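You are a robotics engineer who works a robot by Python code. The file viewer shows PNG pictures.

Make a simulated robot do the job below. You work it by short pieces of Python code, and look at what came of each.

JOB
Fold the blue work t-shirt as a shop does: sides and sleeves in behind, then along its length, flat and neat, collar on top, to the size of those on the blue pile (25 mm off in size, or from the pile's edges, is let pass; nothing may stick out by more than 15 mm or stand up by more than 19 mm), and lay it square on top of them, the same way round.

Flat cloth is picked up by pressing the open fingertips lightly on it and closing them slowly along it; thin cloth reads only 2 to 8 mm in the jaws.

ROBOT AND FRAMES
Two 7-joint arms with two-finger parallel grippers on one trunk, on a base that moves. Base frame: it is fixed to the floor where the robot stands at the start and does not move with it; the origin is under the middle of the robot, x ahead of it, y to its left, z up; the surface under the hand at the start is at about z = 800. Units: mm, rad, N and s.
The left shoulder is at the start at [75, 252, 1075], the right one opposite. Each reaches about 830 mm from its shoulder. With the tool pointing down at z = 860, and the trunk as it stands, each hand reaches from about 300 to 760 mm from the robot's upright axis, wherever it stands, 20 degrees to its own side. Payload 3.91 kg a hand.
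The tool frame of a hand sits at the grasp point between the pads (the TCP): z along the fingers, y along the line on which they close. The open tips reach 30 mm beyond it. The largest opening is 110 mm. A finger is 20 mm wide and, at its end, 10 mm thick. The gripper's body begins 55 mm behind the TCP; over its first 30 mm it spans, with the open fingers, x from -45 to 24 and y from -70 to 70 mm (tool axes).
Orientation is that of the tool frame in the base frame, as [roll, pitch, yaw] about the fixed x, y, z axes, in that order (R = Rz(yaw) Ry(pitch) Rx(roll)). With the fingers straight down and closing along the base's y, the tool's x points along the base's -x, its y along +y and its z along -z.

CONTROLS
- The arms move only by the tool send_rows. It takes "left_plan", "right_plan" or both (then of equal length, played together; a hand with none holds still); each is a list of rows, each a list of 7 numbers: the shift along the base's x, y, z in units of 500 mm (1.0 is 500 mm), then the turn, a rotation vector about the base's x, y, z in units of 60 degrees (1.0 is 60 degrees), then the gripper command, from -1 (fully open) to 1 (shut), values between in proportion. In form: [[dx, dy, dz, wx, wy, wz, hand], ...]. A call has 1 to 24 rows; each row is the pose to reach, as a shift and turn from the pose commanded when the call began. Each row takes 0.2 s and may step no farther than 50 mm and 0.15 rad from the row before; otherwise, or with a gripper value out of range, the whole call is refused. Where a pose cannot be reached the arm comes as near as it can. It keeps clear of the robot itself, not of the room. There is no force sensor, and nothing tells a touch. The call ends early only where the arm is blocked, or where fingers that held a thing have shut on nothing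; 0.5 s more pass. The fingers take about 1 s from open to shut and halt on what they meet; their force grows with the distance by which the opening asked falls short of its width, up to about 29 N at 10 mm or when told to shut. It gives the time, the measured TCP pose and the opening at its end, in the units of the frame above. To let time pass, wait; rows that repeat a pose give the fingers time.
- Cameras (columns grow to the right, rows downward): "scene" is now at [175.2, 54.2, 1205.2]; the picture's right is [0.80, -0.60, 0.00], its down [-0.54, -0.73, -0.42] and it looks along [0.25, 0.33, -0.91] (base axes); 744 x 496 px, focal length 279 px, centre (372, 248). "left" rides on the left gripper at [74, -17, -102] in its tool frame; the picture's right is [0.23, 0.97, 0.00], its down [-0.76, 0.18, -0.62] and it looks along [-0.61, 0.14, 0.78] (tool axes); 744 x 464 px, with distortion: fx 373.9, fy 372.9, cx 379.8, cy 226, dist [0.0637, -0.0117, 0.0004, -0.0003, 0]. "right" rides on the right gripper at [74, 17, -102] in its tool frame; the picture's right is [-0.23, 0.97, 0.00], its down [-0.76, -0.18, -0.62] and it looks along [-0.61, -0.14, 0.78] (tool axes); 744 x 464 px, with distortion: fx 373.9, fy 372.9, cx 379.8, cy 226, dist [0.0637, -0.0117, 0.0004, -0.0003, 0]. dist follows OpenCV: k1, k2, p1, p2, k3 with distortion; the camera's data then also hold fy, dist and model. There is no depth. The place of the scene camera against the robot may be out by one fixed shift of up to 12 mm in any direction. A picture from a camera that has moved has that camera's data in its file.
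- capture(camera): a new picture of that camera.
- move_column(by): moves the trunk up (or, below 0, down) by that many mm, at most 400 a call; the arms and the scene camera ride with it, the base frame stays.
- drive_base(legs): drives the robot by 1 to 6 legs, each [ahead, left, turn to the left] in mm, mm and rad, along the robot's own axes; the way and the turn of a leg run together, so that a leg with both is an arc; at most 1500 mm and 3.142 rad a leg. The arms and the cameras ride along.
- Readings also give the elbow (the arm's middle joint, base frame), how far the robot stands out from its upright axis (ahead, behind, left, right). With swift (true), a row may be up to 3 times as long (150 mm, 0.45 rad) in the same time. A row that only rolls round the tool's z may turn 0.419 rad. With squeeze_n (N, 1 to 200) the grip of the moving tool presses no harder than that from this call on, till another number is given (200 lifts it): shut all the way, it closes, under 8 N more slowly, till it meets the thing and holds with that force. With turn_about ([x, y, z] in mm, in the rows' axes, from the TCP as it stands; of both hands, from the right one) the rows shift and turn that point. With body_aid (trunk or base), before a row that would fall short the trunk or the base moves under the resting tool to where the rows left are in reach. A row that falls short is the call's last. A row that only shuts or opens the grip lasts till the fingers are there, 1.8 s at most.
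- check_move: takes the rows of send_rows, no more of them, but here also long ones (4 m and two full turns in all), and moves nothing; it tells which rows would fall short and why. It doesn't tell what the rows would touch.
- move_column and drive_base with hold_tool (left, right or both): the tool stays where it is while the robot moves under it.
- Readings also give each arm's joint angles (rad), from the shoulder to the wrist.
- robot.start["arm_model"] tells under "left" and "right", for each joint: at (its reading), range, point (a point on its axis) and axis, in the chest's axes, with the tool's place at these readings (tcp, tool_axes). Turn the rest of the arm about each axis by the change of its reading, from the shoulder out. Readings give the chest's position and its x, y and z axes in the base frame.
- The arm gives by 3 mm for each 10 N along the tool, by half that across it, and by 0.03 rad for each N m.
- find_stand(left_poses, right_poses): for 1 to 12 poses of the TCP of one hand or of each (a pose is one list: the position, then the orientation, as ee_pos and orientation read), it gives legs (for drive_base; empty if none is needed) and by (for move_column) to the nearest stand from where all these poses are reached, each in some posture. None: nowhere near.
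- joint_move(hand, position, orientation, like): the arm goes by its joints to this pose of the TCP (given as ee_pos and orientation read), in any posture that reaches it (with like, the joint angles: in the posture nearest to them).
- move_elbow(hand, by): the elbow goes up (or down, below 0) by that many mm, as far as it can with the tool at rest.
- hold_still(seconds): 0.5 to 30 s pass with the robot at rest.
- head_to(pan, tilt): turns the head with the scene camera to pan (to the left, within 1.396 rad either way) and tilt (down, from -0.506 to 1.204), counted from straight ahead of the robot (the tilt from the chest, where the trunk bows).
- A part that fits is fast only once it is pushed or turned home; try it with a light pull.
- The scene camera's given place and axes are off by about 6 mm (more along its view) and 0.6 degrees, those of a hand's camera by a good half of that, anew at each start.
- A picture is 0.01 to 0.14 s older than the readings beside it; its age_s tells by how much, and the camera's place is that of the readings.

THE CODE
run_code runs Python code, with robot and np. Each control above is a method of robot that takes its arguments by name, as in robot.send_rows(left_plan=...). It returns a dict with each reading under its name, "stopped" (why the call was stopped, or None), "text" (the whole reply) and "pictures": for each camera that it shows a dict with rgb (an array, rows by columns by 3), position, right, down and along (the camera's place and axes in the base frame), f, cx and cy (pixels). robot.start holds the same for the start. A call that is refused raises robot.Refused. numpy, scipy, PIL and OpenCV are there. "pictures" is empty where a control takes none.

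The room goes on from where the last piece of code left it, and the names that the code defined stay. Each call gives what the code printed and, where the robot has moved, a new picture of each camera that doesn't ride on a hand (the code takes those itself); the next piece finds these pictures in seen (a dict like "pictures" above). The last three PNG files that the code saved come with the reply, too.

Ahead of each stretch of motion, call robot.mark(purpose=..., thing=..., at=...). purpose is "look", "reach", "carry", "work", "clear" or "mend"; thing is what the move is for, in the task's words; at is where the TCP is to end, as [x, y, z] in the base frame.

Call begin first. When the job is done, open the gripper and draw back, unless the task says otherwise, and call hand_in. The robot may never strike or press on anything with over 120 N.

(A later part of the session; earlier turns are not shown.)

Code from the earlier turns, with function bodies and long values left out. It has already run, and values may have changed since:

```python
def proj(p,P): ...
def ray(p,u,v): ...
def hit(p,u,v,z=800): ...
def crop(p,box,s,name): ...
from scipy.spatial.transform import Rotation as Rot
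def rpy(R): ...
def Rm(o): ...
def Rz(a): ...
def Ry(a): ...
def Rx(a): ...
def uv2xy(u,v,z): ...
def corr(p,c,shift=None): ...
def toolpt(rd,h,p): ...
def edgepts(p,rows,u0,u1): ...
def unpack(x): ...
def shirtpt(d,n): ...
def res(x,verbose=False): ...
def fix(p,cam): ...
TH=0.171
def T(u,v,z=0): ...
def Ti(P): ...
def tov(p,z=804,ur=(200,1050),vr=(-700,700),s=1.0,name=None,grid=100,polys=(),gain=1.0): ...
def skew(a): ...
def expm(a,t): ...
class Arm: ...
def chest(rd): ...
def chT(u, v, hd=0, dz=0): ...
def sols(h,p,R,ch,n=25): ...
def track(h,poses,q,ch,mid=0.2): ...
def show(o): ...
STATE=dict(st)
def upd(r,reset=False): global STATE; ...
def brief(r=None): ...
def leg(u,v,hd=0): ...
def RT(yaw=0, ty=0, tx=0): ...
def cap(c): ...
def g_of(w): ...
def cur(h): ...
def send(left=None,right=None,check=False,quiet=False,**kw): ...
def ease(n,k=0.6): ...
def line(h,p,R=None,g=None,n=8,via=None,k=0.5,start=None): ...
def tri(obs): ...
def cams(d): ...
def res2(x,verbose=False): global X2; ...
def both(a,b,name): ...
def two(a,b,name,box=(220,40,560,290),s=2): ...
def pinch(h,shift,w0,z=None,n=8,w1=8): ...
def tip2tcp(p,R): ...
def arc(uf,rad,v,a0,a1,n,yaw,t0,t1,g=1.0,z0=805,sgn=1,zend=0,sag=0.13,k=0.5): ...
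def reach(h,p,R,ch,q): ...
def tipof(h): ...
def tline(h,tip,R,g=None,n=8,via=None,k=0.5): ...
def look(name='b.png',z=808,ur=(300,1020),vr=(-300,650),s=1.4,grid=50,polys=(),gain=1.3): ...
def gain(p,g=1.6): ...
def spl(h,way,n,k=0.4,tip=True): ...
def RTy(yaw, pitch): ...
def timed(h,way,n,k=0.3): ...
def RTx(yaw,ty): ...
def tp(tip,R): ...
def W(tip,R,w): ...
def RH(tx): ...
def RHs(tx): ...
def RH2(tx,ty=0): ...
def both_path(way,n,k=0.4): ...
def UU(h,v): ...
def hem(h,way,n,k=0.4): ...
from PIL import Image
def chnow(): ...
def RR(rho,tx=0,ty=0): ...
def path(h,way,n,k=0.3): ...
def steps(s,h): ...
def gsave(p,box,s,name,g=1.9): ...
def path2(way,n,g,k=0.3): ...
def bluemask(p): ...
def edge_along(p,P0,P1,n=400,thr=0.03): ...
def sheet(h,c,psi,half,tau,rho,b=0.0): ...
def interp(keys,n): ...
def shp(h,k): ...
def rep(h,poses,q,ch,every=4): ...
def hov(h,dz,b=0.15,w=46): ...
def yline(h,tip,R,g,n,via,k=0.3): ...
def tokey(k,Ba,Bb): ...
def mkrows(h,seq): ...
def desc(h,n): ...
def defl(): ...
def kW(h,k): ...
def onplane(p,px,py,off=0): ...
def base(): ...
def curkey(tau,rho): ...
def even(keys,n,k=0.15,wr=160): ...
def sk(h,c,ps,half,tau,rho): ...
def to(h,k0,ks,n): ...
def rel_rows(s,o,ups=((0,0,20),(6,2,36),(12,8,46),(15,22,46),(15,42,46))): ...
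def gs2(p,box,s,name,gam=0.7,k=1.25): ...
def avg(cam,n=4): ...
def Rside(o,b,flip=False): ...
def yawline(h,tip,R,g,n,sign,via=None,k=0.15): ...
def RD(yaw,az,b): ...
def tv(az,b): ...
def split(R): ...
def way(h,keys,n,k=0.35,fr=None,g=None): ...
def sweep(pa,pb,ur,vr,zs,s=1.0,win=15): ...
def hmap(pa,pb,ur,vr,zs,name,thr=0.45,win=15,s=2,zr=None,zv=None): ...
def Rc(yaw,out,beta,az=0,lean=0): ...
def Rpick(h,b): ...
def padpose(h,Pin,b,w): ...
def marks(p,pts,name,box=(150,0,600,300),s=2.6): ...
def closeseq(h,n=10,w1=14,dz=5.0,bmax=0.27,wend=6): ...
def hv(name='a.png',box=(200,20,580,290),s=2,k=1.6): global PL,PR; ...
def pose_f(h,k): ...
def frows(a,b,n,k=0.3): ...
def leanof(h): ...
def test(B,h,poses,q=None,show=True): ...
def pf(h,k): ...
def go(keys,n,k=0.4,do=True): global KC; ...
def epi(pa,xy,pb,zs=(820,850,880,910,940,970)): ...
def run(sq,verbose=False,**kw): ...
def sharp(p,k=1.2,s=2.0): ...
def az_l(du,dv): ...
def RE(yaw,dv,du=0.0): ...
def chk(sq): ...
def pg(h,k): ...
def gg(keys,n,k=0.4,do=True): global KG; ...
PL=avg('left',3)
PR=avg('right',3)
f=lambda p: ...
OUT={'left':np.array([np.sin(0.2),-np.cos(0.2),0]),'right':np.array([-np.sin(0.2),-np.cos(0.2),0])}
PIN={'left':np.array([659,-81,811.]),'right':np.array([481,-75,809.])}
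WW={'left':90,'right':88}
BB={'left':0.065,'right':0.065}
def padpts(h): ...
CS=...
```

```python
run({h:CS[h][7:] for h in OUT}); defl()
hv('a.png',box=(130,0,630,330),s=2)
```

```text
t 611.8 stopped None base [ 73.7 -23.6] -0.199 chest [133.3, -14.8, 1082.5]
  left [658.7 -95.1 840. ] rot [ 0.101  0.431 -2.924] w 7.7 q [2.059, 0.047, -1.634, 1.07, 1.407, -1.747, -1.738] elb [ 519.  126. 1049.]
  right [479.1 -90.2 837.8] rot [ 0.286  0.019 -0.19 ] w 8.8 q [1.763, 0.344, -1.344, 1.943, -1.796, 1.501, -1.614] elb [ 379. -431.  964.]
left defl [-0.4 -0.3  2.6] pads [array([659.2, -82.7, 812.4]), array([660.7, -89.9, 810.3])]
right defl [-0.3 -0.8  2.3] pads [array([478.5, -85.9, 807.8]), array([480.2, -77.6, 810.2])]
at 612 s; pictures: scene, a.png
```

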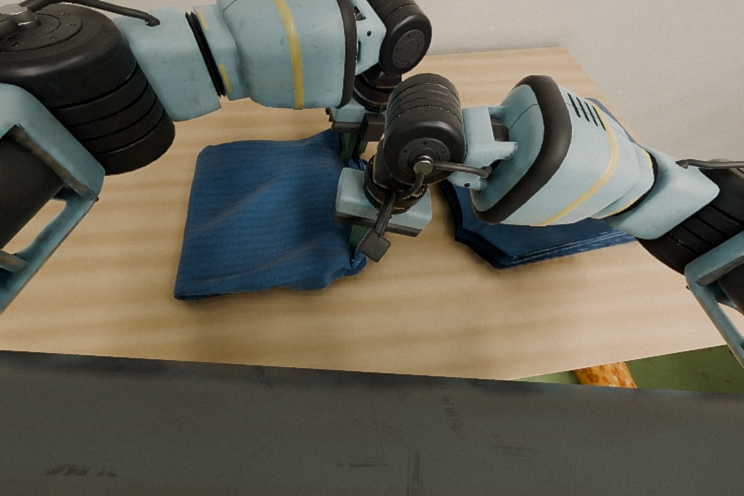

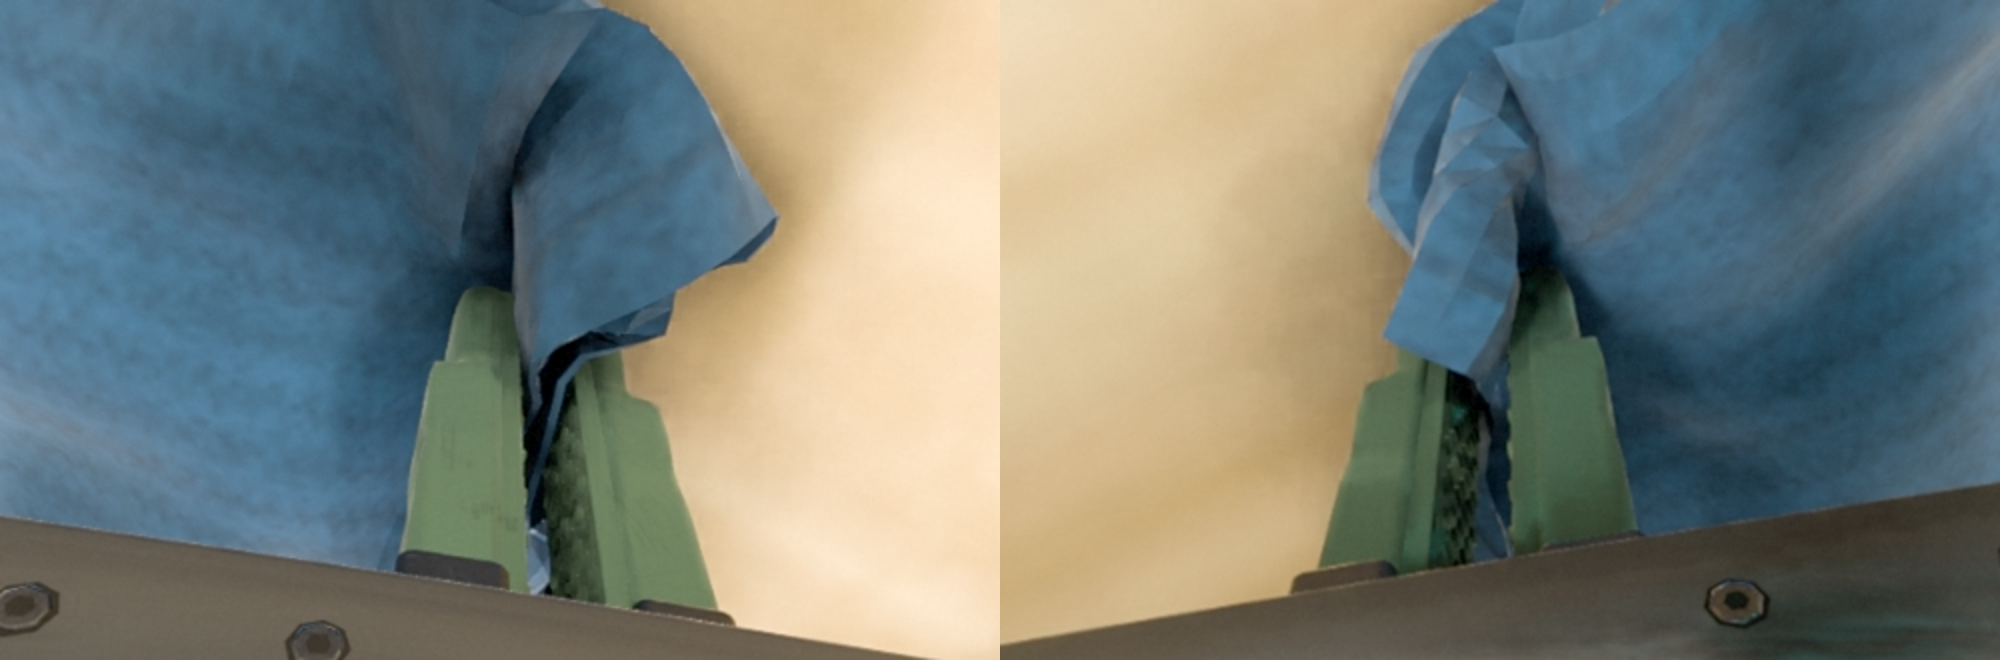

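```python
tl,tr=tipof('left'),tipof('right'); print(tl,tr,leanof('left'),leanof('right'))
robot.mark(purpose='carry',thing='folded blue work t-shirt, to the blue pile',at=[float(x) for x in T(558,-297,890)])
sq={'left':way('left',[(tl+[0,2,85],-np.pi+0.2,np.pi/2-0.5,0.28)],6,k=0.6),'right':way('right',[(tr+[0,0,88],-0.2,np.pi/2,0.25)],6,k=0.6)}
run(sq)
hv('a.png',box=(130,0,630,330),s=2)
```

```text
[660.432 -86.064 808.727] [479.568 -81.064 806.727] (array([0.044, 0.294]), np.float64(-2.9556963645453993)) (array([0.006, 0.284]), np.float64(-0.19295246611631667))
t 613.5 stopped None base [ 73.7 -23.6] -0.199 chest [134.2, -14.8, 1081.0]
  left [656.  -91.8 922.6] rot [ 0.233  0.344 -2.914] w 7.0 q [2.197, 0.122, -1.574, 1.241, 1.442, -1.803, -1.651] elb [ 524.  152. 1095.]
  right [479.2 -88.4 923.9] rot [ 0.246  0.021 -0.196] w 8.0 q [1.92, 0.29, -1.237, 1.936, -1.625, 1.649, -1.536] elb [ 400. -418. 1013.]
at 614 s; pictures: scene, a.png
```

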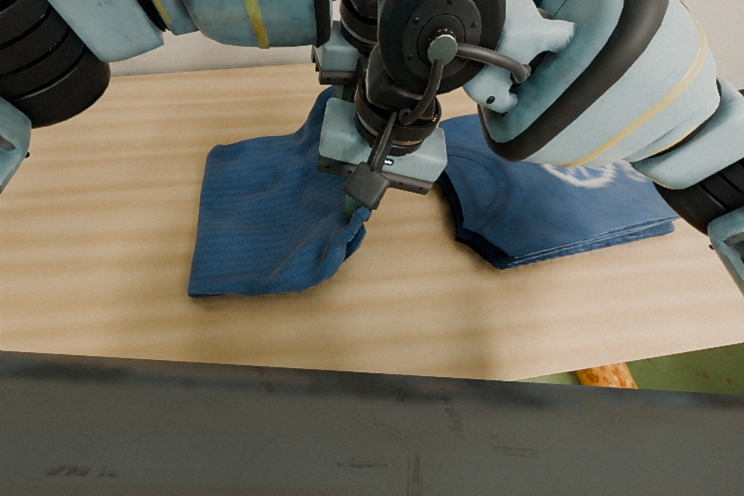

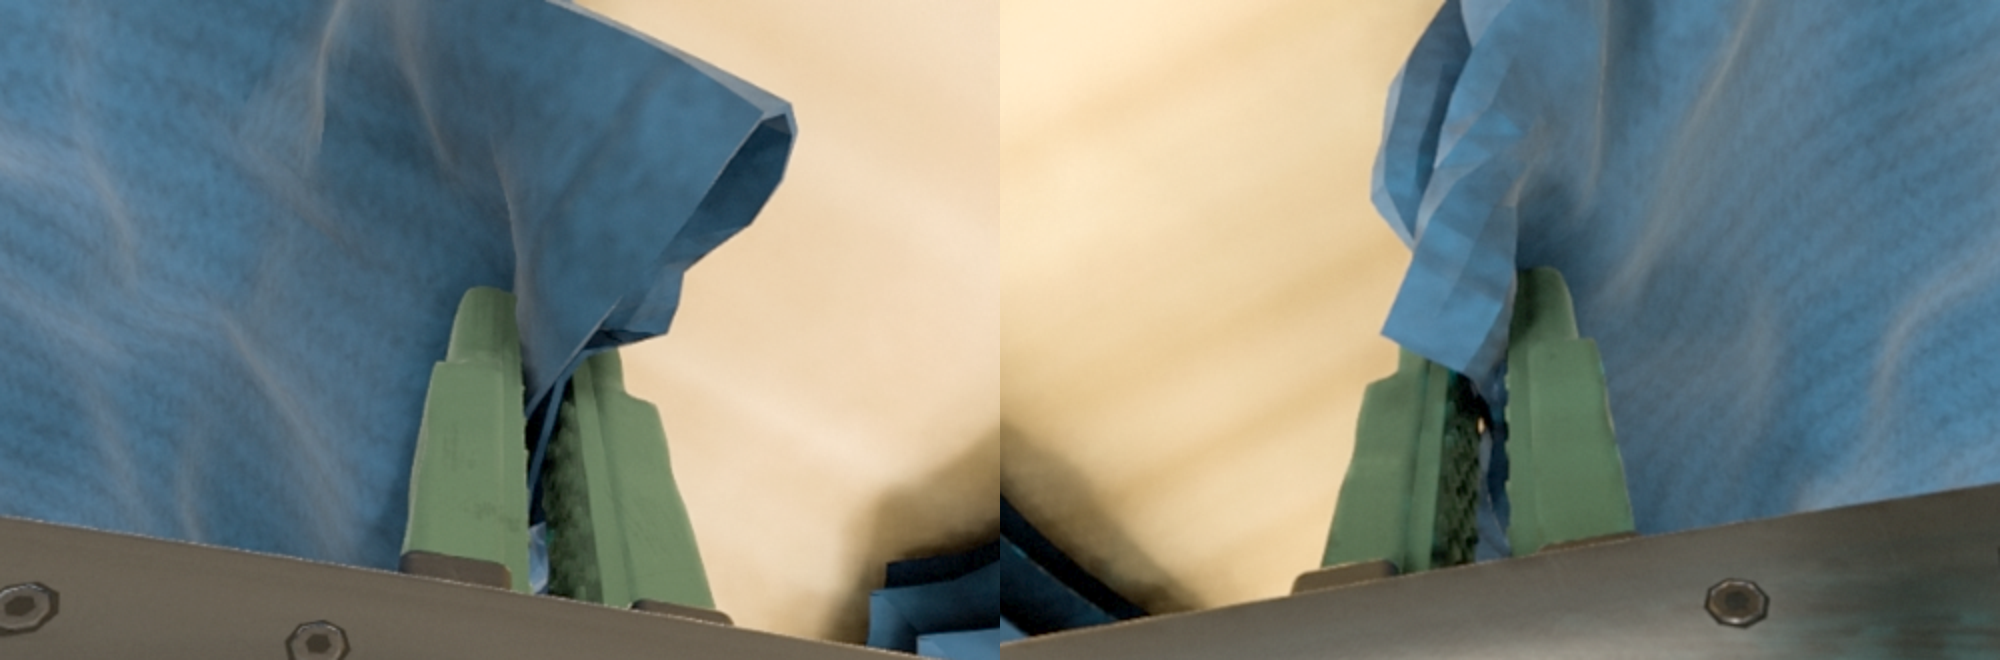

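```python
S=avg('scene',4)
gsave(S,(160,60,480,320),4,'a.png')
f=lambda p:np.clip(255*(p['rgb']/255.)**0.7*1.2,0,255).astype(np.uint8)
Image.fromarray(np.hstack([f(PL),f(PR)])).save('b.png')
print(STATE['left_grip_width'],STATE['right_grip_width'])
def pose6(tip,R):
    p=T(*tip2tcp(tip,R)); return [float(x) for x in np.r_[p,Rot.from_matrix(Rz(TH)@R).as_euler('xyz')]]
for z in (1175,1300):
    print(z,robot.find_stand(left_poses=[pose6([660,-85,z],RD(-np.pi+0.2,0,0))],right_poses=[pose6([480,-85,z],RD(-0.2,0,0))]).get('text'))
```

```text
7.0 8.0
1175 legs: [[75.0, -150.0, 0.0], [0.0, 0.0, 0.262]]
by: 100.0
1300 legs: None
by: None
at 614 s; pictures: scene, a.png, b.png
```

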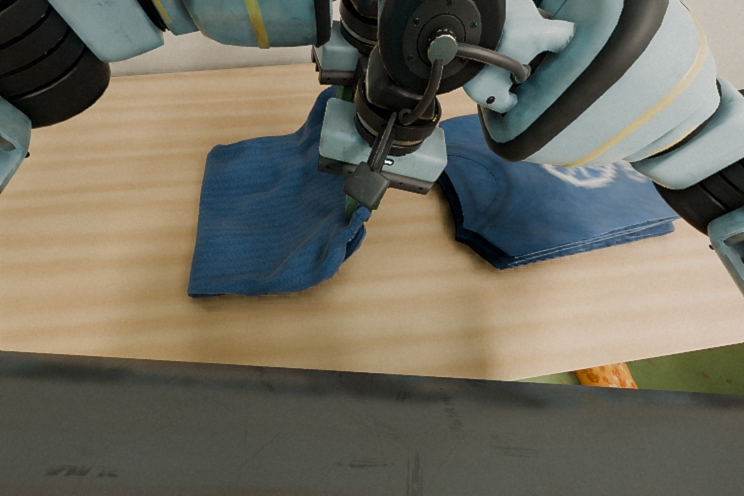

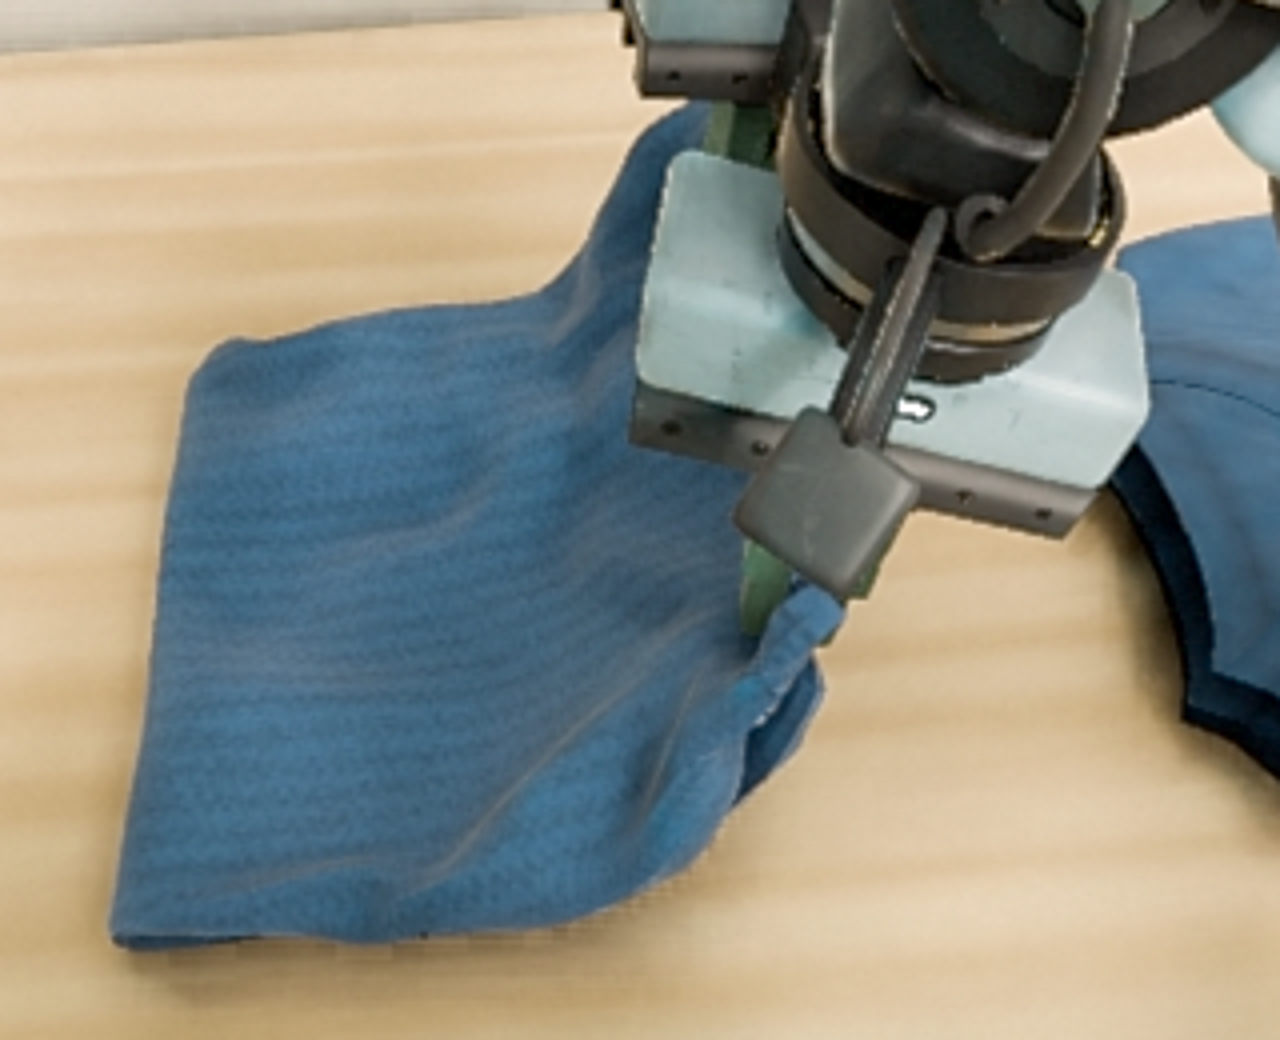

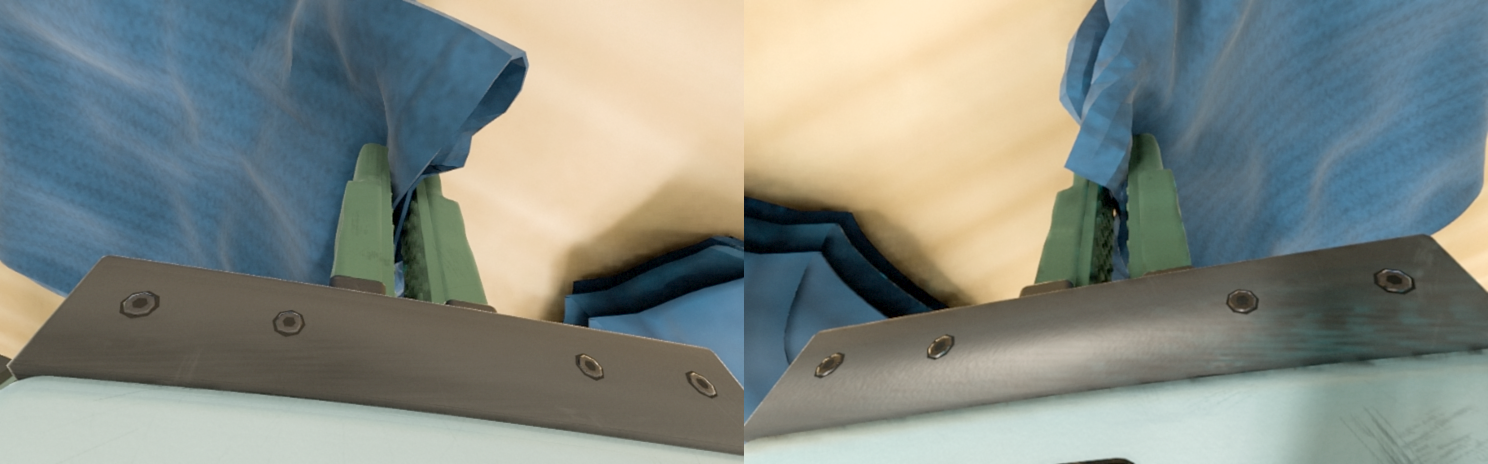

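```python
tl,tr=tipof('left'),tipof('right'); SP=np.linalg.norm((tl-tr)[:2]); a0=np.arctan2(*(tl-tr)[[1,0]]); print(tl,tr,SP,a0)
def pair(c,a,dv,dul=0.1,dur=0.0,sp=None,dia=0.2):
    """c: centre of the tips; a: yaw of the line; dv: fingers point toward the packet's -v by dv; returns way() keys"""
    sp=sp or SP; e=np.array([np.cos(a),np.sin(a),0]); c=np.array(c,float); out={}
    for h,s,du,y in(('left',1,dul,-np.pi+dia),('right',-1,dur,-dia)):
        az,b=az_l(du,-dv); out[h]=(c+s*e*sp/2,y+a,az+a,b)
    return out
def seqs(keys,n,k=0.5,fr=None): return {h:way(h,[x[h] for x in keys],n,k=k,fr=fr) for h in('left','right')}
KA=[pair((575,-92,1030),0.0,0.0,0.15,0.0,dia=0.12),pair((600,-165,1180),0.22,0.45,0.15,0.0,dia=0.05)]
sqA=seqs(KA,14)
print({h:steps(sqA[h],h) for h in sqA}); print(chk(sqA))
B0=base()
QA={}
for h in sqA:
    o,bad=test(B0,h,[(p,R) for p,R,g in sqA[h]]); QA[h]=o[-1][0]
def PK(key): 
    R=RD(key[1],key[2],key[3]); return tip2tcp(key[0],R),R
for B in [(80,-135,-0.6),(78,-125,-0.68),(80,-115,-0.78)]:
    print('stand',B)
    for name,ks in [('lay',[pair((584,-582,1160),0.09,0.8,0.25,0.1,dia=0.0),pair((584,-582,1124),0.09,0.8,0.25,0.1,dia=0),pair((579,-520,1075),0.09,0.7,0.2,0.05,dia=-0.05),pair((571,-440,1010),0.09,0.6,0.15,0.05,dia=-0.1),pair((564,-360,935),0.09,0.55,0.1,0.05,dia=-0.15),pair((559,-305,865),0.09,0.5,0.1,0.05,dia=-0.2)])]:
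        for h in('left','right'):
            o,bad=test(B,h,[PK(k[h]) for k in ks],q=QA[h],show=False)
            for x in o: print('   ',h,round(x[1],1),round(x[2],3),x[0].round(2),'wr',(Rz(-B[2])@(x[3][5]-[B[0],B[1],0])).round(0))
```

```text
[660.432 -84.064 893.727] [479.568 -81.064 894.727] 180.88886247618078 -0.01658552938659617
{'left': array([26.437,  0.074]), 'right': array([28.183,  0.088])}
right hand would fall short: row 10, 11, 12, 13, 14 (row 10: the arm would meet the robot's body; short by 9.0 mm and 0.035 rad; the last pose is in reach with the trunk moved by 100.0 mm; with body_aid the robot looks for a place from which the rows are in reach)
    left bad [] q [ 2.53  0.12 -1.22  0.92  1.65 -1.65 -1.78] wr [ 559.   76. 1376.] elb [ 493.  160. 1212.]
    right bad [(13, 23)] q [ 2.94  0.11 -1.79  1.35 -1.05  1.98 -2.41] wr [ 439.   15. 1358.] elb [ 322. -337. 1310.]
stand (80, -135, -0.6)
    left 0.0 0.0 [ 2.36  0.04 -1.13  0.83  1.27 -1.25 -1.66] wr [ 601.   63. 1307.]
    left 0.0 0.0 [ 2.29  0.09 -1.14  0.95  1.22 -1.22 -1.6 ] wr [ 601.   63. 1271.]
    left 0.0 0.0 [ 2.2   0.28 -1.16  1.25  1.26 -1.33 -1.55] wr [ 578.  105. 1239.]
    left 0.0 0.0 [ 2.11  0.52 -1.19  1.57  1.32 -1.37 -1.53] wr [ 545.  159. 1189.]
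    left 0.0 0.0 [ 1.97  0.76 -1.22  1.83  1.34 -1.31 -1.56] wr [ 507.  221. 1122.]
    left 0.0 0.0 [ 1.85  0.92 -1.27  1.96  1.28 -1.23 -1.62] wr [ 478.  256. 1057.]
    right 0.0 0.0 [ 2.8   0.23 -1.79  1.42 -1.71  1.85 -2.84] wr [ 483.  -33. 1312.]
    right 0.0 0.0 [ 2.76  0.25 -1.81  1.5  -1.72  1.82 -2.76] wr [ 483.  -33. 1276.]
    right 0.0 0.0 [ 2.71  0.17 -1.8   1.55 -1.6   1.84 -2.65] wr [ 462.    9. 1243.]
    right 0.0 0.0 [ 2.64  0.06 -1.77  1.64 -1.52  1.79 -2.47] wr [ 421.   57. 1191.]
    right 0.0 0.0 [ 2.53 -0.11 -1.79  1.66 -1.51  1.72 -2.3 ] wr [ 376.  112. 1122.]
    right 0.0 0.0 [ 2.4  -0.24 -1.83  1.62 -1.57  1.67 -2.22] wr [ 346.  147. 1058.]
stand (78, -125, -0.68)
    left 0.0 0.0 [ 2.35  0.15 -1.13  0.93  1.23 -1.28 -1.6 ] wr [ 602.  104. 1307.]
    left 0.0 0.0 [ 2.27  0.2  -1.13  1.04  1.19 -1.25 -1.55] wr [ 602.  104. 1271.]
    left 0.0 0.0 [ 2.19  0.38 -1.15  1.32  1.24 -1.35 -1.51] wr [ 576.  144. 1239.]
    left 0.0 0.0 [ 2.1   0.61 -1.18  1.62  1.31 -1.39 -1.49] wr [ 538.  195. 1189.]
    left 0.0 0.0 [ 1.95  0.86 -1.2   1.88  1.34 -1.31 -1.53] wr [ 496.  254. 1122.]
    left 0.0 0.0 [ 1.82  1.02 -1.25  2.01  1.28 -1.22 -1.59] wr [ 464.  286. 1057.]
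    right 0.0 0.0 [ 2.77  0.13 -1.77  1.3  -1.72  1.8  -2.91] wr [ 492.   -1. 1312.]
    right 0.0 0.0 [ 2.73  0.15 -1.8   1.39 -1.74  1.77 -2.83] wr [ 492.   -1. 1276.]
    right 0.0 0.0 [ 2.69  0.08 -1.78  1.44 -1.63  1.8  -2.73] wr [ 467.   40. 1243.]
    right 0.0 0.0 [ 2.62 -0.02 -1.76  1.55 -1.55  1.77 -2.55] wr [ 423.   84. 1191.]
    right 0.0 0.0 [ 2.52 -0.17 -1.78  1.58 -1.54  1.71 -2.38] wr [ 373.  135. 1122.]
    right 0.0 0.0 [ 2.38 -0.3  -1.82  1.55 -1.6   1.66 -2.3 ] wr [ 341.  168. 1058.]
stand (80, -115, -0.78)
    left 0.0 0.0 [ 2.33  0.3  -1.13  1.07  1.21 -1.32 -1.52] wr [ 594.  155. 1307.]
    left 0.0 0.0 [ 2.26  0.34 -1.13  1.16  1.16 -1.29 -1.47] wr [ 594.  155. 1271.]
    left 0.0 0.0 [ 2.18  0.52 -1.14  1.42  1.23 -1.38 -1.45] wr [ 564.  192. 1239.]
    left 0.0 0.0 [ 2.09  0.75 -1.17  1.71  1.31 -1.4  -1.44] wr [ 521.  240. 1189.]
    left 0.0 0.0 [ 1.94  1.   -1.18  1.96  1.34 -1.31 -1.48] wr [ 474.  294. 1122.]
    left 0.0 0.0 [ 1.79  1.16 -1.23  2.09  1.27 -1.2  -1.54] wr [ 438.  323. 1057.]
    right 2.1 0.007 [ 2.86 -0.02 -1.93  1.18 -1.57  1.62 -2.97] wr [ 493.   40. 1310.]
    right 0.0 0.0 [ 2.73  0.03 -1.81  1.25 -1.73  1.69 -2.91] wr [ 495.   40. 1276.]
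    right 0.0 0.0 [ 2.67 -0.03 -1.76  1.32 -1.65  1.76 -2.82] wr [ 467.   78. 1243.]
    right 0.0 0.0 [ 2.6  -0.11 -1.73  1.44 -1.58  1.74 -2.64] wr [ 418.  117. 1191.]
    right 0.0 0.0 [ 2.51 -0.26 -1.76  1.5  -1.58  1.7  -2.47] wr [ 364.  163. 1122.]
    right 0.0 0.0 [ 2.36 -0.37 -1.79  1.48 -1.65  1.67 -2.39] wr [ 328.  193. 1058.]
at 614 s; pictures: scene
```

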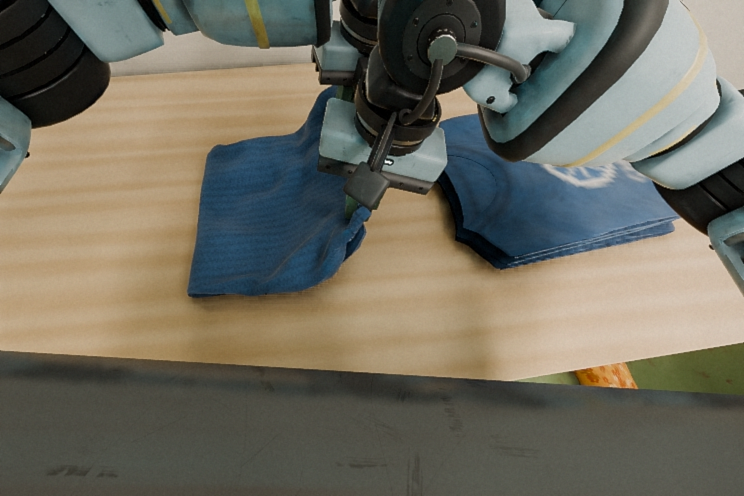

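```python
import itertools
res=[]
for c,a,dv,dul,dur in itertools.product([(620,-200,1170),(650,-200,1170),(680,-220,1170),(640,-260,1170)],[0.2,0.4],[0.3,0.6],[0.3],[0.0,0.2]):
    KA=[pair((580+(c[0]-600)*0.2,-92,1030),0.02,0.0,0.15,0.05,dia=0.12),pair(c,a,dv,dul,dur,dia=0.05)]
    sq=seqs(KA,16); t=chk(sq); print(c,a,dv,dul,dur,t[:150])
```

```text
(620, -200, 1170) 0.2 0.3 0.3 0.0 every row is in reach
(620, -200, 1170) 0.2 0.3 0.3 0.2 right hand would fall short: row 12, 13, 14, 15, 16 (row 12: the arm would meet the robot's body; short by 13.0 mm and 0.035 rad; another posture of t
(620, -200, 1170) 0.2 0.6 0.3 0.0 right hand would fall short: row 12, 13, 14, 15, 16 (row 12: the arm would meet the robot's body; short by 26.0 mm and 0.087 rad; no clear posture rea
(620, -200, 1170) 0.2 0.6 0.3 0.2 right hand would fall short: row 11, 12, 13, 14, 15, 16 (row 11: the arm would meet the robot's body; short by 8.0 mm and 0.035 rad; the last pose is 
(620, -200, 1170) 0.4 0.3 0.3 0.0 every row is in reach
(620, -200, 1170) 0.4 0.3 0.3 0.2 right hand would fall short: row 12, 13, 14, 15, 16 (row 12: the arm would meet the robot's body; short by 19.0 mm and 0.052 rad; another posture of t
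(620, -200, 1170) 0.4 0.6 0.3 0.0 right hand would fall short: row 12, 13, 14, 15, 16 (row 12: the arm would meet the robot's body; short by 23.0 mm and 0.087 rad; the last pose is in 
(620, -200, 1170) 0.4 0.6 0.3 0.2 right hand would fall short: row 11, 12, 13, 14, 15, 16 (row 11: the arm would meet the robot's body; short by 8.0 mm and 0.035 rad; the last pose is 
(650, -200, 1170) 0.2 0.3 0.3 0.0 left hand would fall short: row 15, 16 (row 15: the arm would meet the robot's body; short by 9.0 mm and 0.017 rad; the last pose is in reach with the
(650, -200, 1170) 0.2 0.3 0.3 0.2 left hand would fall short: row 15, 16 (row 15: the arm would meet the robot's body; short by 9.0 mm and 0.017 rad; the last pose is in reach with the
(650, -200, 1170) 0.2 0.6 0.3 0.0 right hand would fall short: row 13, 14, 15, 16 (row 13: the arm would meet the robot's body; short by 23.0 mm and 0.087 rad; the last pose is in reac
(650, -200, 1170) 0.2 0.6 0.3 0.2 right hand would fall short: row 12, 13, 14, 15, 16 (row 12: the arm would meet the robot's body; short by 15.0 mm and 0.052 rad; the last pose is in 
(650, -200, 1170) 0.4 0.3 0.3 0.0 left hand would fall short: row 16 (row 16: the arm would meet the robot's body; short by 6.0 mm and 0.017 rad; the last pose is in reach with the tru
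(650, -200, 1170) 0.4 0.3 0.3 0.2 left hand would fall short: row 16 (row 16: the arm would meet the robot's body; short by 6.0 mm and 0.017 rad; the last pose is in reach with the tru
(650, -200, 1170) 0.4 0.6 0.3 0.0 right hand would fall short: row 12, 13, 14, 15, 16 (row 12: the arm would meet the robot's body; short by 4.0 mm and 0.017 rad; the last pose is in r
(650, -200, 1170) 0.4 0.6 0.3 0.2 right hand would fall short: row 12, 13, 14, 15, 16 (row 12: the arm would meet the robot's body; short by 9.0 mm and 0.035 rad; the last pose is in r
(680, -220, 1170) 0.2 0.3 0.3 0.0 left hand would fall short: row 13, 14, 15, 16 (row 13: the arm would meet the robot's body; short by 10.0 mm and 0.017 rad; no clear posture reaches 
(680, -220, 1170) 0.2 0.3 0.3 0.2 left hand would fall short: row 13, 14, 15, 16 (row 13: the arm would meet the robot's body; short by 10.0 mm and 0.017 rad; no clear posture reaches 
(680, -220, 1170) 0.2 0.6 0.3 0.0 every row is in reach
(680, -220, 1170) 0.2 0.6 0.3 0.2 every row is in reach
(680, -220, 1170) 0.4 0.3 0.3 0.0 left hand would fall short: row 14, 15, 16 (row 14: the arm would meet the robot's body; short by 22.0 mm and 0.07 rad; no clear posture reaches the l
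(680, -220, 1170) 0.4 0.3 0.3 0.2 left hand would fall short: row 14, 15, 16 (row 14: the arm would meet the robot's body; short by 22.0 mm and 0.07 rad; no clear posture reaches the l
(680, -220, 1170) 0.4 0.6 0.3 0.0 every row is in reach
(680, -220, 1170) 0.4 0.6 0.3 0.2 every row is in reach
(640, -260, 1170) 0.2 0.3 0.3 0.0 left hand would fall short: row 13, 14, 15, 16 (row 13: the arm would meet the robot's body; short by 5.0 mm and 0.0 rad; no clear posture reaches the
(640, -260, 1170) 0.2 0.3 0.3 0.2 left hand would fall short: row 13, 14, 15, 16 (row 13: the arm would meet the robot's body; short by 5.0 mm and 0.0 rad; no clear posture reaches the
(640, -260, 1170) 0.2 0.6 0.3 0.0 right hand would fall short: row 12, 13, 14, 15, 16 (row 12: the arm would meet the robot's body; short by 6.0 mm and 0.017 rad; another posture of th
(640, -260, 1170) 0.2 0.6 0.3 0.2 right hand would fall short: row 12, 13, 14, 15, 16 (row 12: the arm would meet the robot's body; short by 18.0 mm and 0.052 rad; the last pose is in 
(640, -260, 1170) 0.4 0.3 0.3 0.0 left hand would fall short: row 14, 15, 16 (row 14: the arm would meet the robot's body; short by 22.0 mm and 0.052 rad; no clear posture reaches the 
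(640, -260, 1170) 0.4 0.3 0.3 0.2 left hand would fall short: row 14, 15, 16 (row 14: the arm would meet the robot's body; short by 22.0 mm and 0.052 rad; no clear posture reaches the 
(640, -260, 1170) 0.4 0.6 0.3 0.0 right hand would fall short: row 12, 13, 14, 15, 16 (row 12: the arm would meet the robot's body; short by 6.0 mm and 0.017 rad; another posture of th
(640, -260, 1170) 0.4 0.6 0.3 0.2 right hand would fall short: row 12, 13, 14, 15, 16 (row 12: the arm would meet the robot's body; short by 21.0 mm and 0.07 rad; another posture of th
at 614 s; pictures: scene
```

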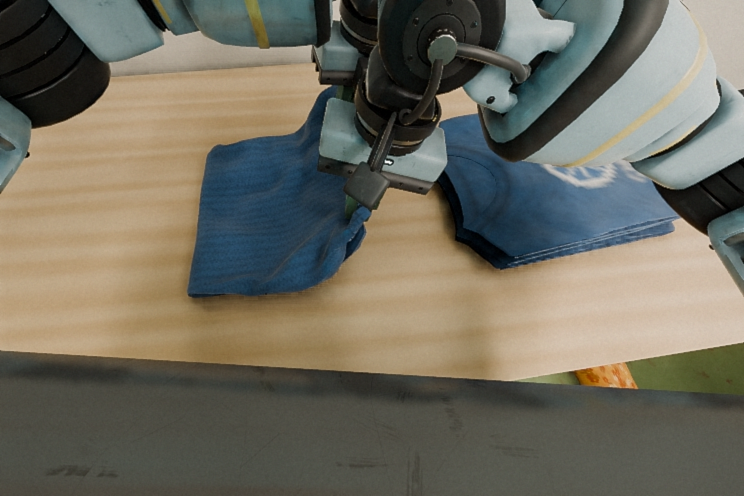

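```python
def toB0(B,dz,p,R):
    B0=base(); Rr=Rz(B0[2]-B[2]); return Rr@(np.array(p)-[B[0],B[1],dz])+[B0[0],B0[1],0],Rr@R
KA=[pair((582,-85,990),0.02,-0.05,0.15,0.02,dia=0.12),pair((610,-120,1085),0.15,0.3,0.2,0.05,dia=0.04)]
sqA=seqs(KA,10); print({h:steps(sqA[h],h) for h in sqA},chk(sqA))
LAY=[pair((584,-582,1175),0.09,0.6,0.2,0.05,dia=0.0),pair((584,-582,1124),0.09,0.6,0.2,0.05,dia=0),pair((579,-520,1075),0.09,0.6,0.2,0.05,dia=-0.05),pair((571,-440,1010),0.09,0.55,0.15,0.05,dia=-0.1),pair((564,-360,935),0.09,0.5,0.1,0.05,dia=-0.15),pair((559,-305,865),0.09,0.5,0.1,0.05,dia=-0.2),pair((553,-230,865),0.09,0.2,0.1,0.05,dia=-0.2)]
for B in [(80,-135,-0.6),(78,-125,-0.68),(80,-115,-0.78)]:
    sq={h:[sqA[h][4],sqA[h][-1]]+[(*toB0(B,100,*PK(k[h])),1.0) for k in LAY] for h in sqA}
    print(B,chk(sq))
```

```text
{'left': array([24.869,  0.077]), 'right': array([24.987,  0.093])} every row is in reach
(80, -135, -0.6) every row is in reach
(78, -125, -0.68) right hand would fall short: row 8 (row 8: the arm would meet the robot's body; short by 22.0 mm and 0.017 rad; another posture of the arm reaches the last pose; with body_aid the robot looks for a place from which the rows are in reach)
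(80, -115, -0.78) right hand would fall short: row 8, 9 (row 8: the arm would meet the robot's body; short by 88.0 mm and 0.035 rad; no clear posture reaches the last pose from here; it does with the base 71.0 mm ahead and 71.0 to the left; it does with the tool turned by [0.14, 0.227, 0.0] rad about the base axes; with body_aid the robot looks for a place from which the rows are in reach)
at 614 s; pictures: scene
```

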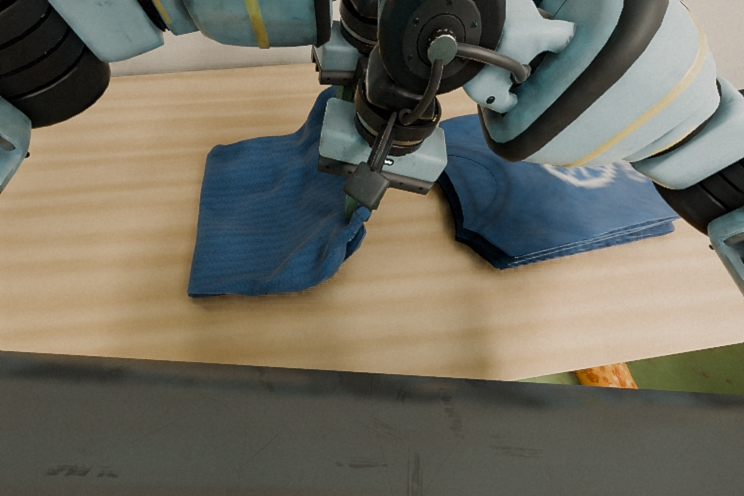

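```python
KA=[pair((578,-82,990),0.02,-0.05,0.15,0.02,dia=0.12),pair((605,-115,1085),0.15,0.3,0.2,0.05,dia=0.04)]
sqA=seqs(KA,13,k=0.6)
run(sqA)
S=avg('scene',3); PL=avg('left',2); PR=avg('right',2)
f=lambda p:np.clip(255*(p['rgb']/255.)**0.7*1.2,0,255).astype(np.uint8)
Image.fromarray(np.hstack([f(PL),f(PR)])).save('b.png'); gsave(S,(150,0,550,330),3,'a.png')
```

```text
t 617.4 stopped None base [ 73.7 -23.6] -0.199 chest [134.4, -15.0, 1081.3]
  left [ 687.4  -94.  1113.1] rot [ 0.319 -0.421 -2.904] w 7.0 q [2.375, 0.274, -1.267, 1.232, 1.553, -1.662, -1.766] elb [ 518.  206. 1161.]
  right [ 512.5 -120.3 1112.8] rot [-0.295 -0.081  0.112] w 8.0 q [2.646, 0.098, -1.506, 1.513, -1.246, 1.95, -2.033] elb [ 380. -346. 1239.]
at 619 s; pictures: scene, b.png, a.png
```

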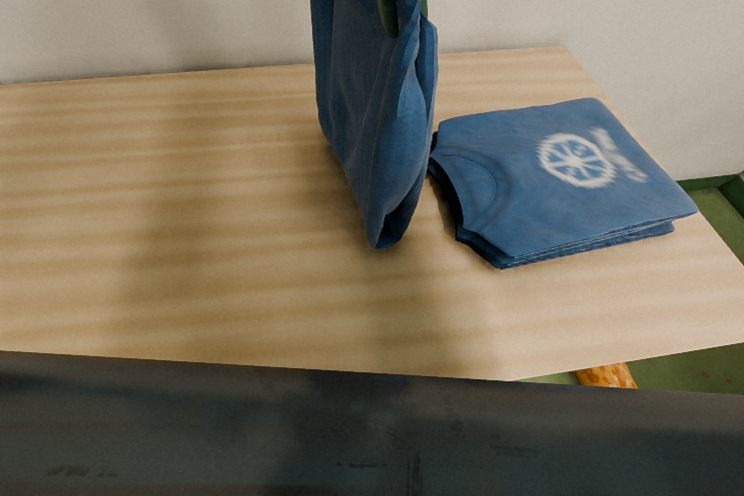

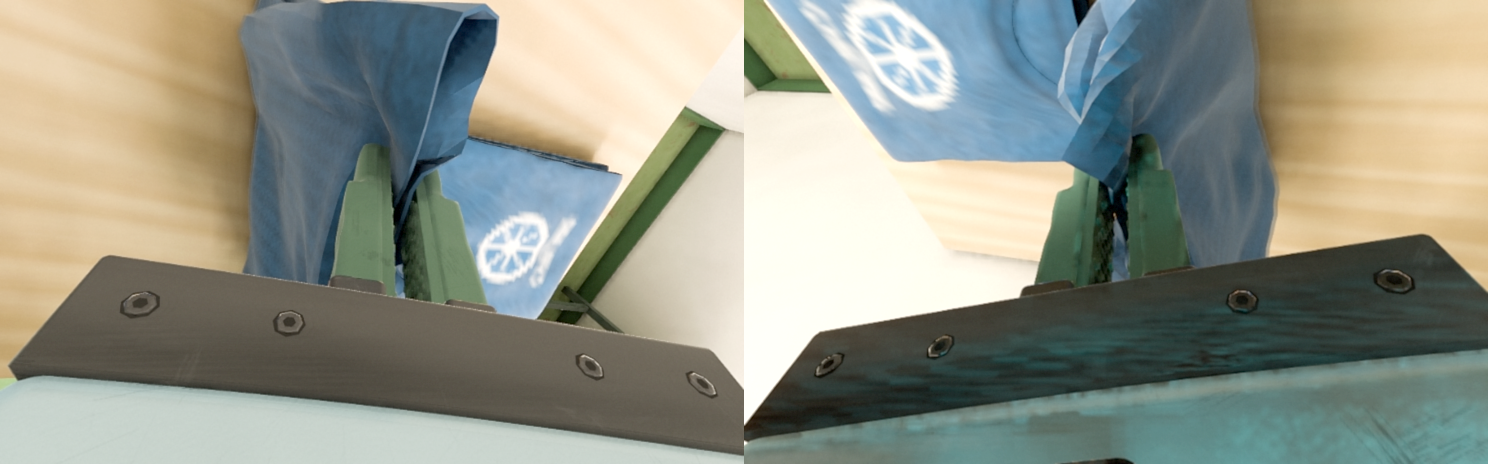

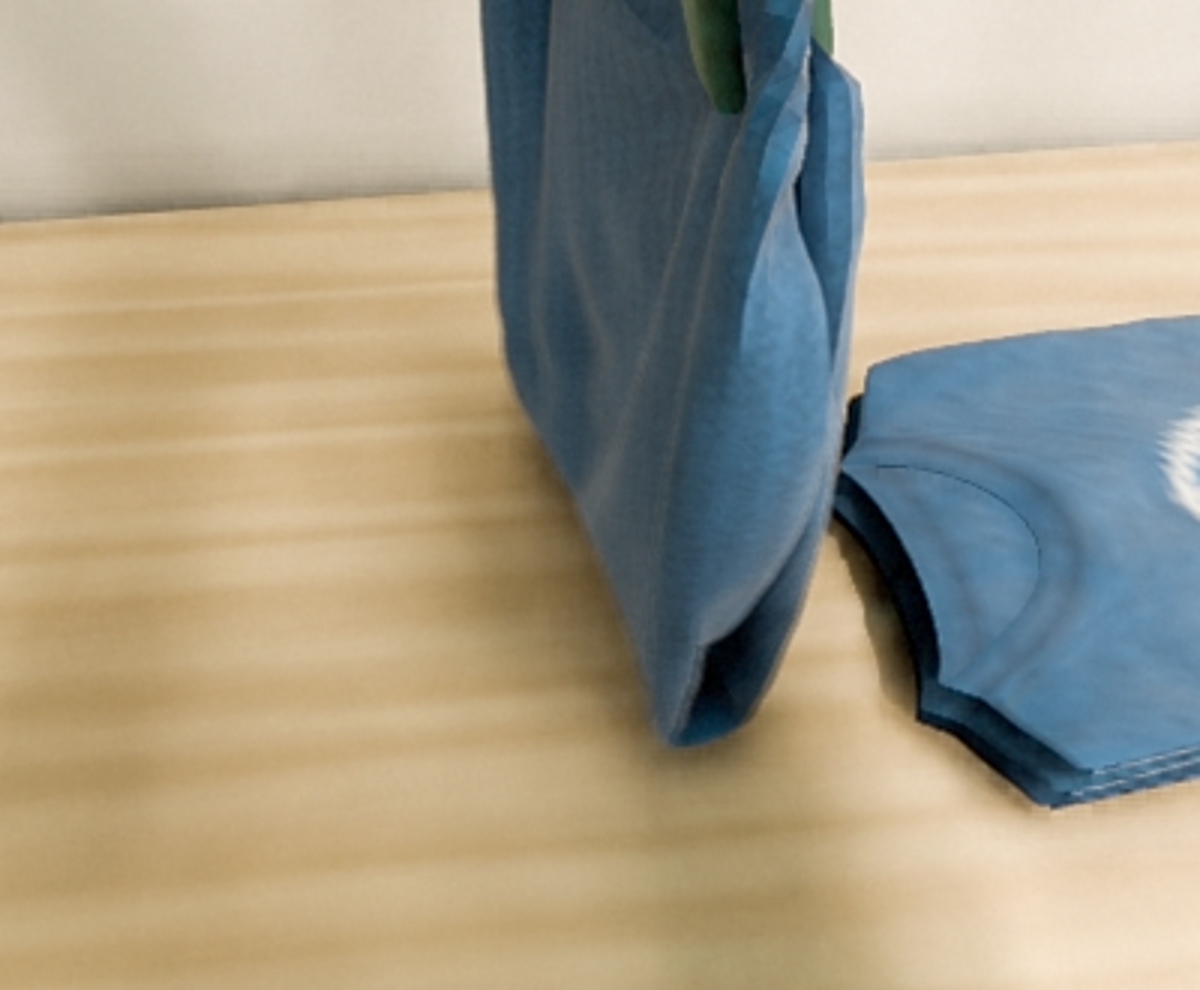

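```python
S19=S; PL19=PL; PR19=PR
r=robot.move_column(by=100); print(r['text'][:400]); upd(r,True); brief()
S20=S=avg('scene',4)
gsave(S,(150,0,744,400),2.2,'a.png')
```

```text
t: 623.2
left_ee_pos: [694.2, 24.7, 1210.5]
left_orientation: [2.834, -0.185, 0.393]
left_grip_width: 7.0
left_joint angles: [2.035, 0.14, -0.904, 1.117, 1.197, -1.855, -1.888]
left_elbow: [467.1, 252.0, 1214.0]
right_ee_pos: [527.0, -31.6, 1212.0]
right_orientation: [-2.849, 0.061, -2.85]
right_grip_width: 8.0
right_joint angles: [2.409, 0.08, -1.445, 1.44, -1.351, 2.005, -2.082]
right_elbow: [42
t 623.2 stopped None base [ 73.8 -23.6] -0.199 chest [111.4, -14.5, 1182.2]
  left [ 688.3  -93.8 1210.5] rot [ 0.319 -0.419 -2.904] w 7.0 q [2.035, 0.14, -0.904, 1.117, 1.197, -1.855, -1.888] elb [ 503.  169. 1214.]
  right [ 513.9 -120.8 1212. ] rot [-0.288 -0.078  0.111] w 8.0 q [2.409, 0.08, -1.445, 1.44, -1.351, 2.005, -2.082] elb [ 371. -340. 1320.]
at 624 s; pictures: scene, a.png
```

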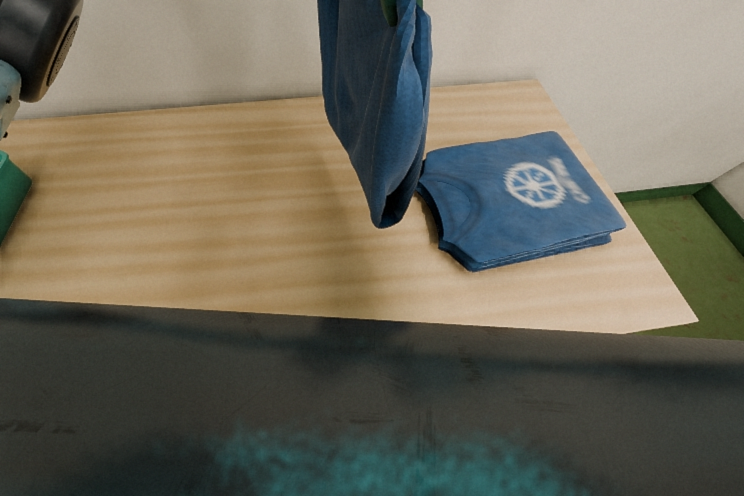

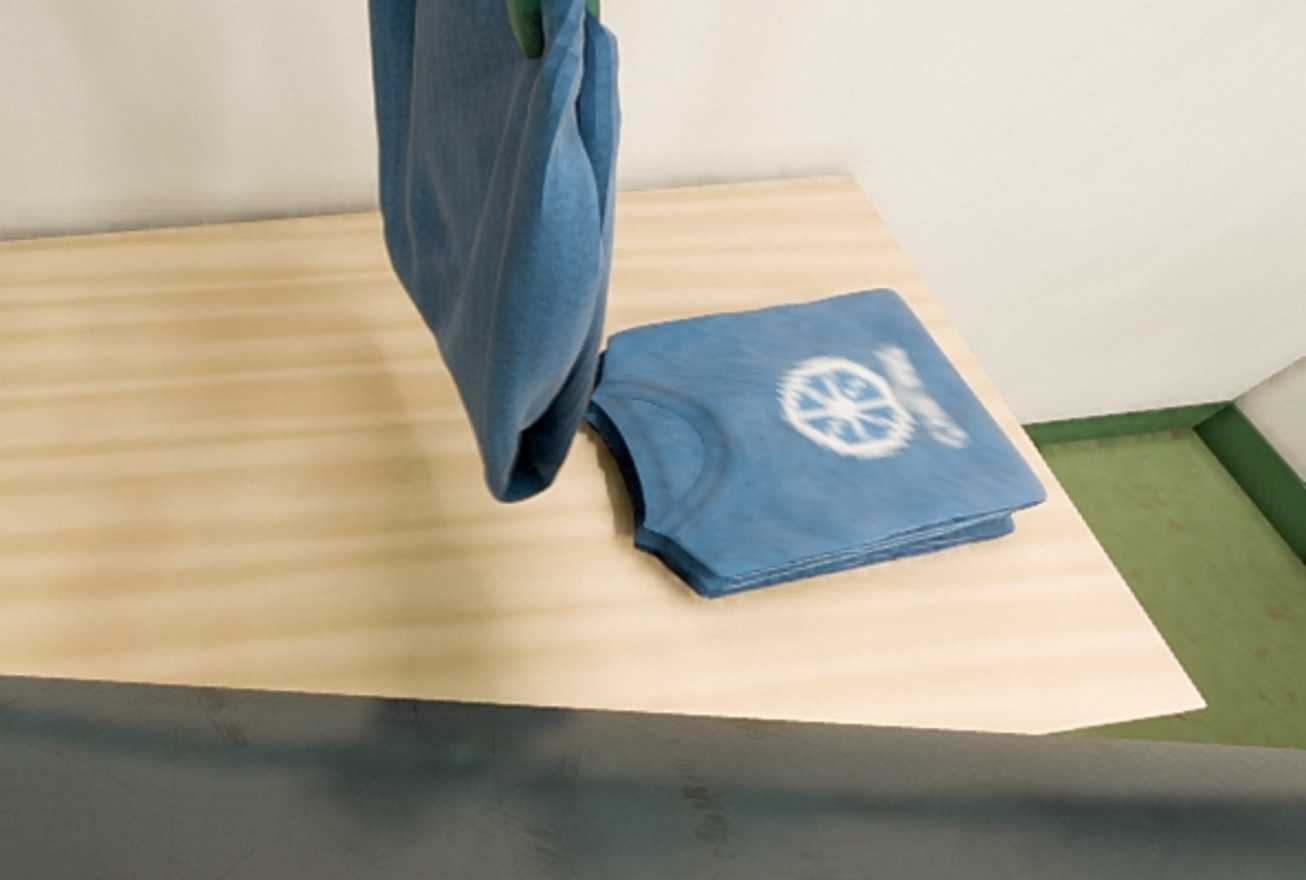

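```python
print({k:v for k,v in STATE.items() if 'chest' in k or 'stands' in k or 'out' in k})
for B in [(80,-135,-0.6),(80,-135,-0.52),(85,-150,-0.45),(78,-125,-0.68)]:
  for dv in (0.6,0.8):
    LAY=[pair((584,-582,1170),0.09,dv,0.25,0.05,dia=0.0),pair((584,-582,1124),0.09,dv,0.25,0.05,dia=0),pair((579,-520,1075),0.09,0.6,0.2,0.05,dia=-0.05),pair((571,-440,1010),0.09,0.55,0.15,0.05,dia=-0.1),pair((564,-360,935),0.09,0.5,0.1,0.05,dia=-0.15),pair((559,-305,865),0.09,0.5,0.1,0.05,dia=-0.2),pair((553,-230,865),0.09,0.2,0.1,0.05,dia=-0.2)]
    sq={h:[(*toB0(B,0,*PK(k[h])),1.0) for k in LAY] for h in sqA}
    print(B,dv,chk(sq)[:330])
pile=[(415,-287),(448,-593),(720,-565),(697,-280),(690,-250),(611,-217),(468,-231),(415,-287)]
tov(S19,z=848,ur=(380,760),vr=(-640,-170),s=2,name='a.png',grid=50,gain=1.5,polys=[pile])
tov(S20,z=848,ur=(380,760),vr=(-640,-170),s=2,name='b.png',grid=50,gain=1.5,polys=[pile])
```

```text
{'stands out': [670.0, 280.0, 360.0, 320.0], 'chest position': [111.4, -14.5, 1182.2], 'chest axes': [[0.9207, -0.0244, -0.3894], [0.0265, 0.9996, 0.0], [0.3893, -0.0104, 0.9211]]}
(80, -135, -0.6) 0.6 every row is in reach
(80, -135, -0.6) 0.8 every row is in reach
(80, -135, -0.52) 0.6 left hand would fall short: row 1 (row 1: the arm would meet the robot's body; short by 21.0 mm and 0.052 rad; another posture of the arm reaches the last pose; with body_aid the robot looks for a place from which the rows are in reach)
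(80, -135, -0.52) 0.8 every row is in reach
(85, -150, -0.45) 0.6 left hand would fall short: row 1, 2 (row 1: the arm would meet the robot's body; short by 34.0 mm and 0.052 rad; another posture of the arm reaches the last pose; with body_aid the robot looks for a place from which the rows are in reach)
(85, -150, -0.45) 0.8 every row is in reach
(78, -125, -0.68) 0.6 every row is in reach
(78, -125, -0.68) 0.8 right hand would fall short: row 6 (row 6: the arm would meet the robot's body; short by 10.0 mm and 0.0 rad; another posture of the arm reaches the last pose; with body_aid the robot looks for a place from which the rows are in reach)
at 627 s; pictures: scene, a.png, b.png
```

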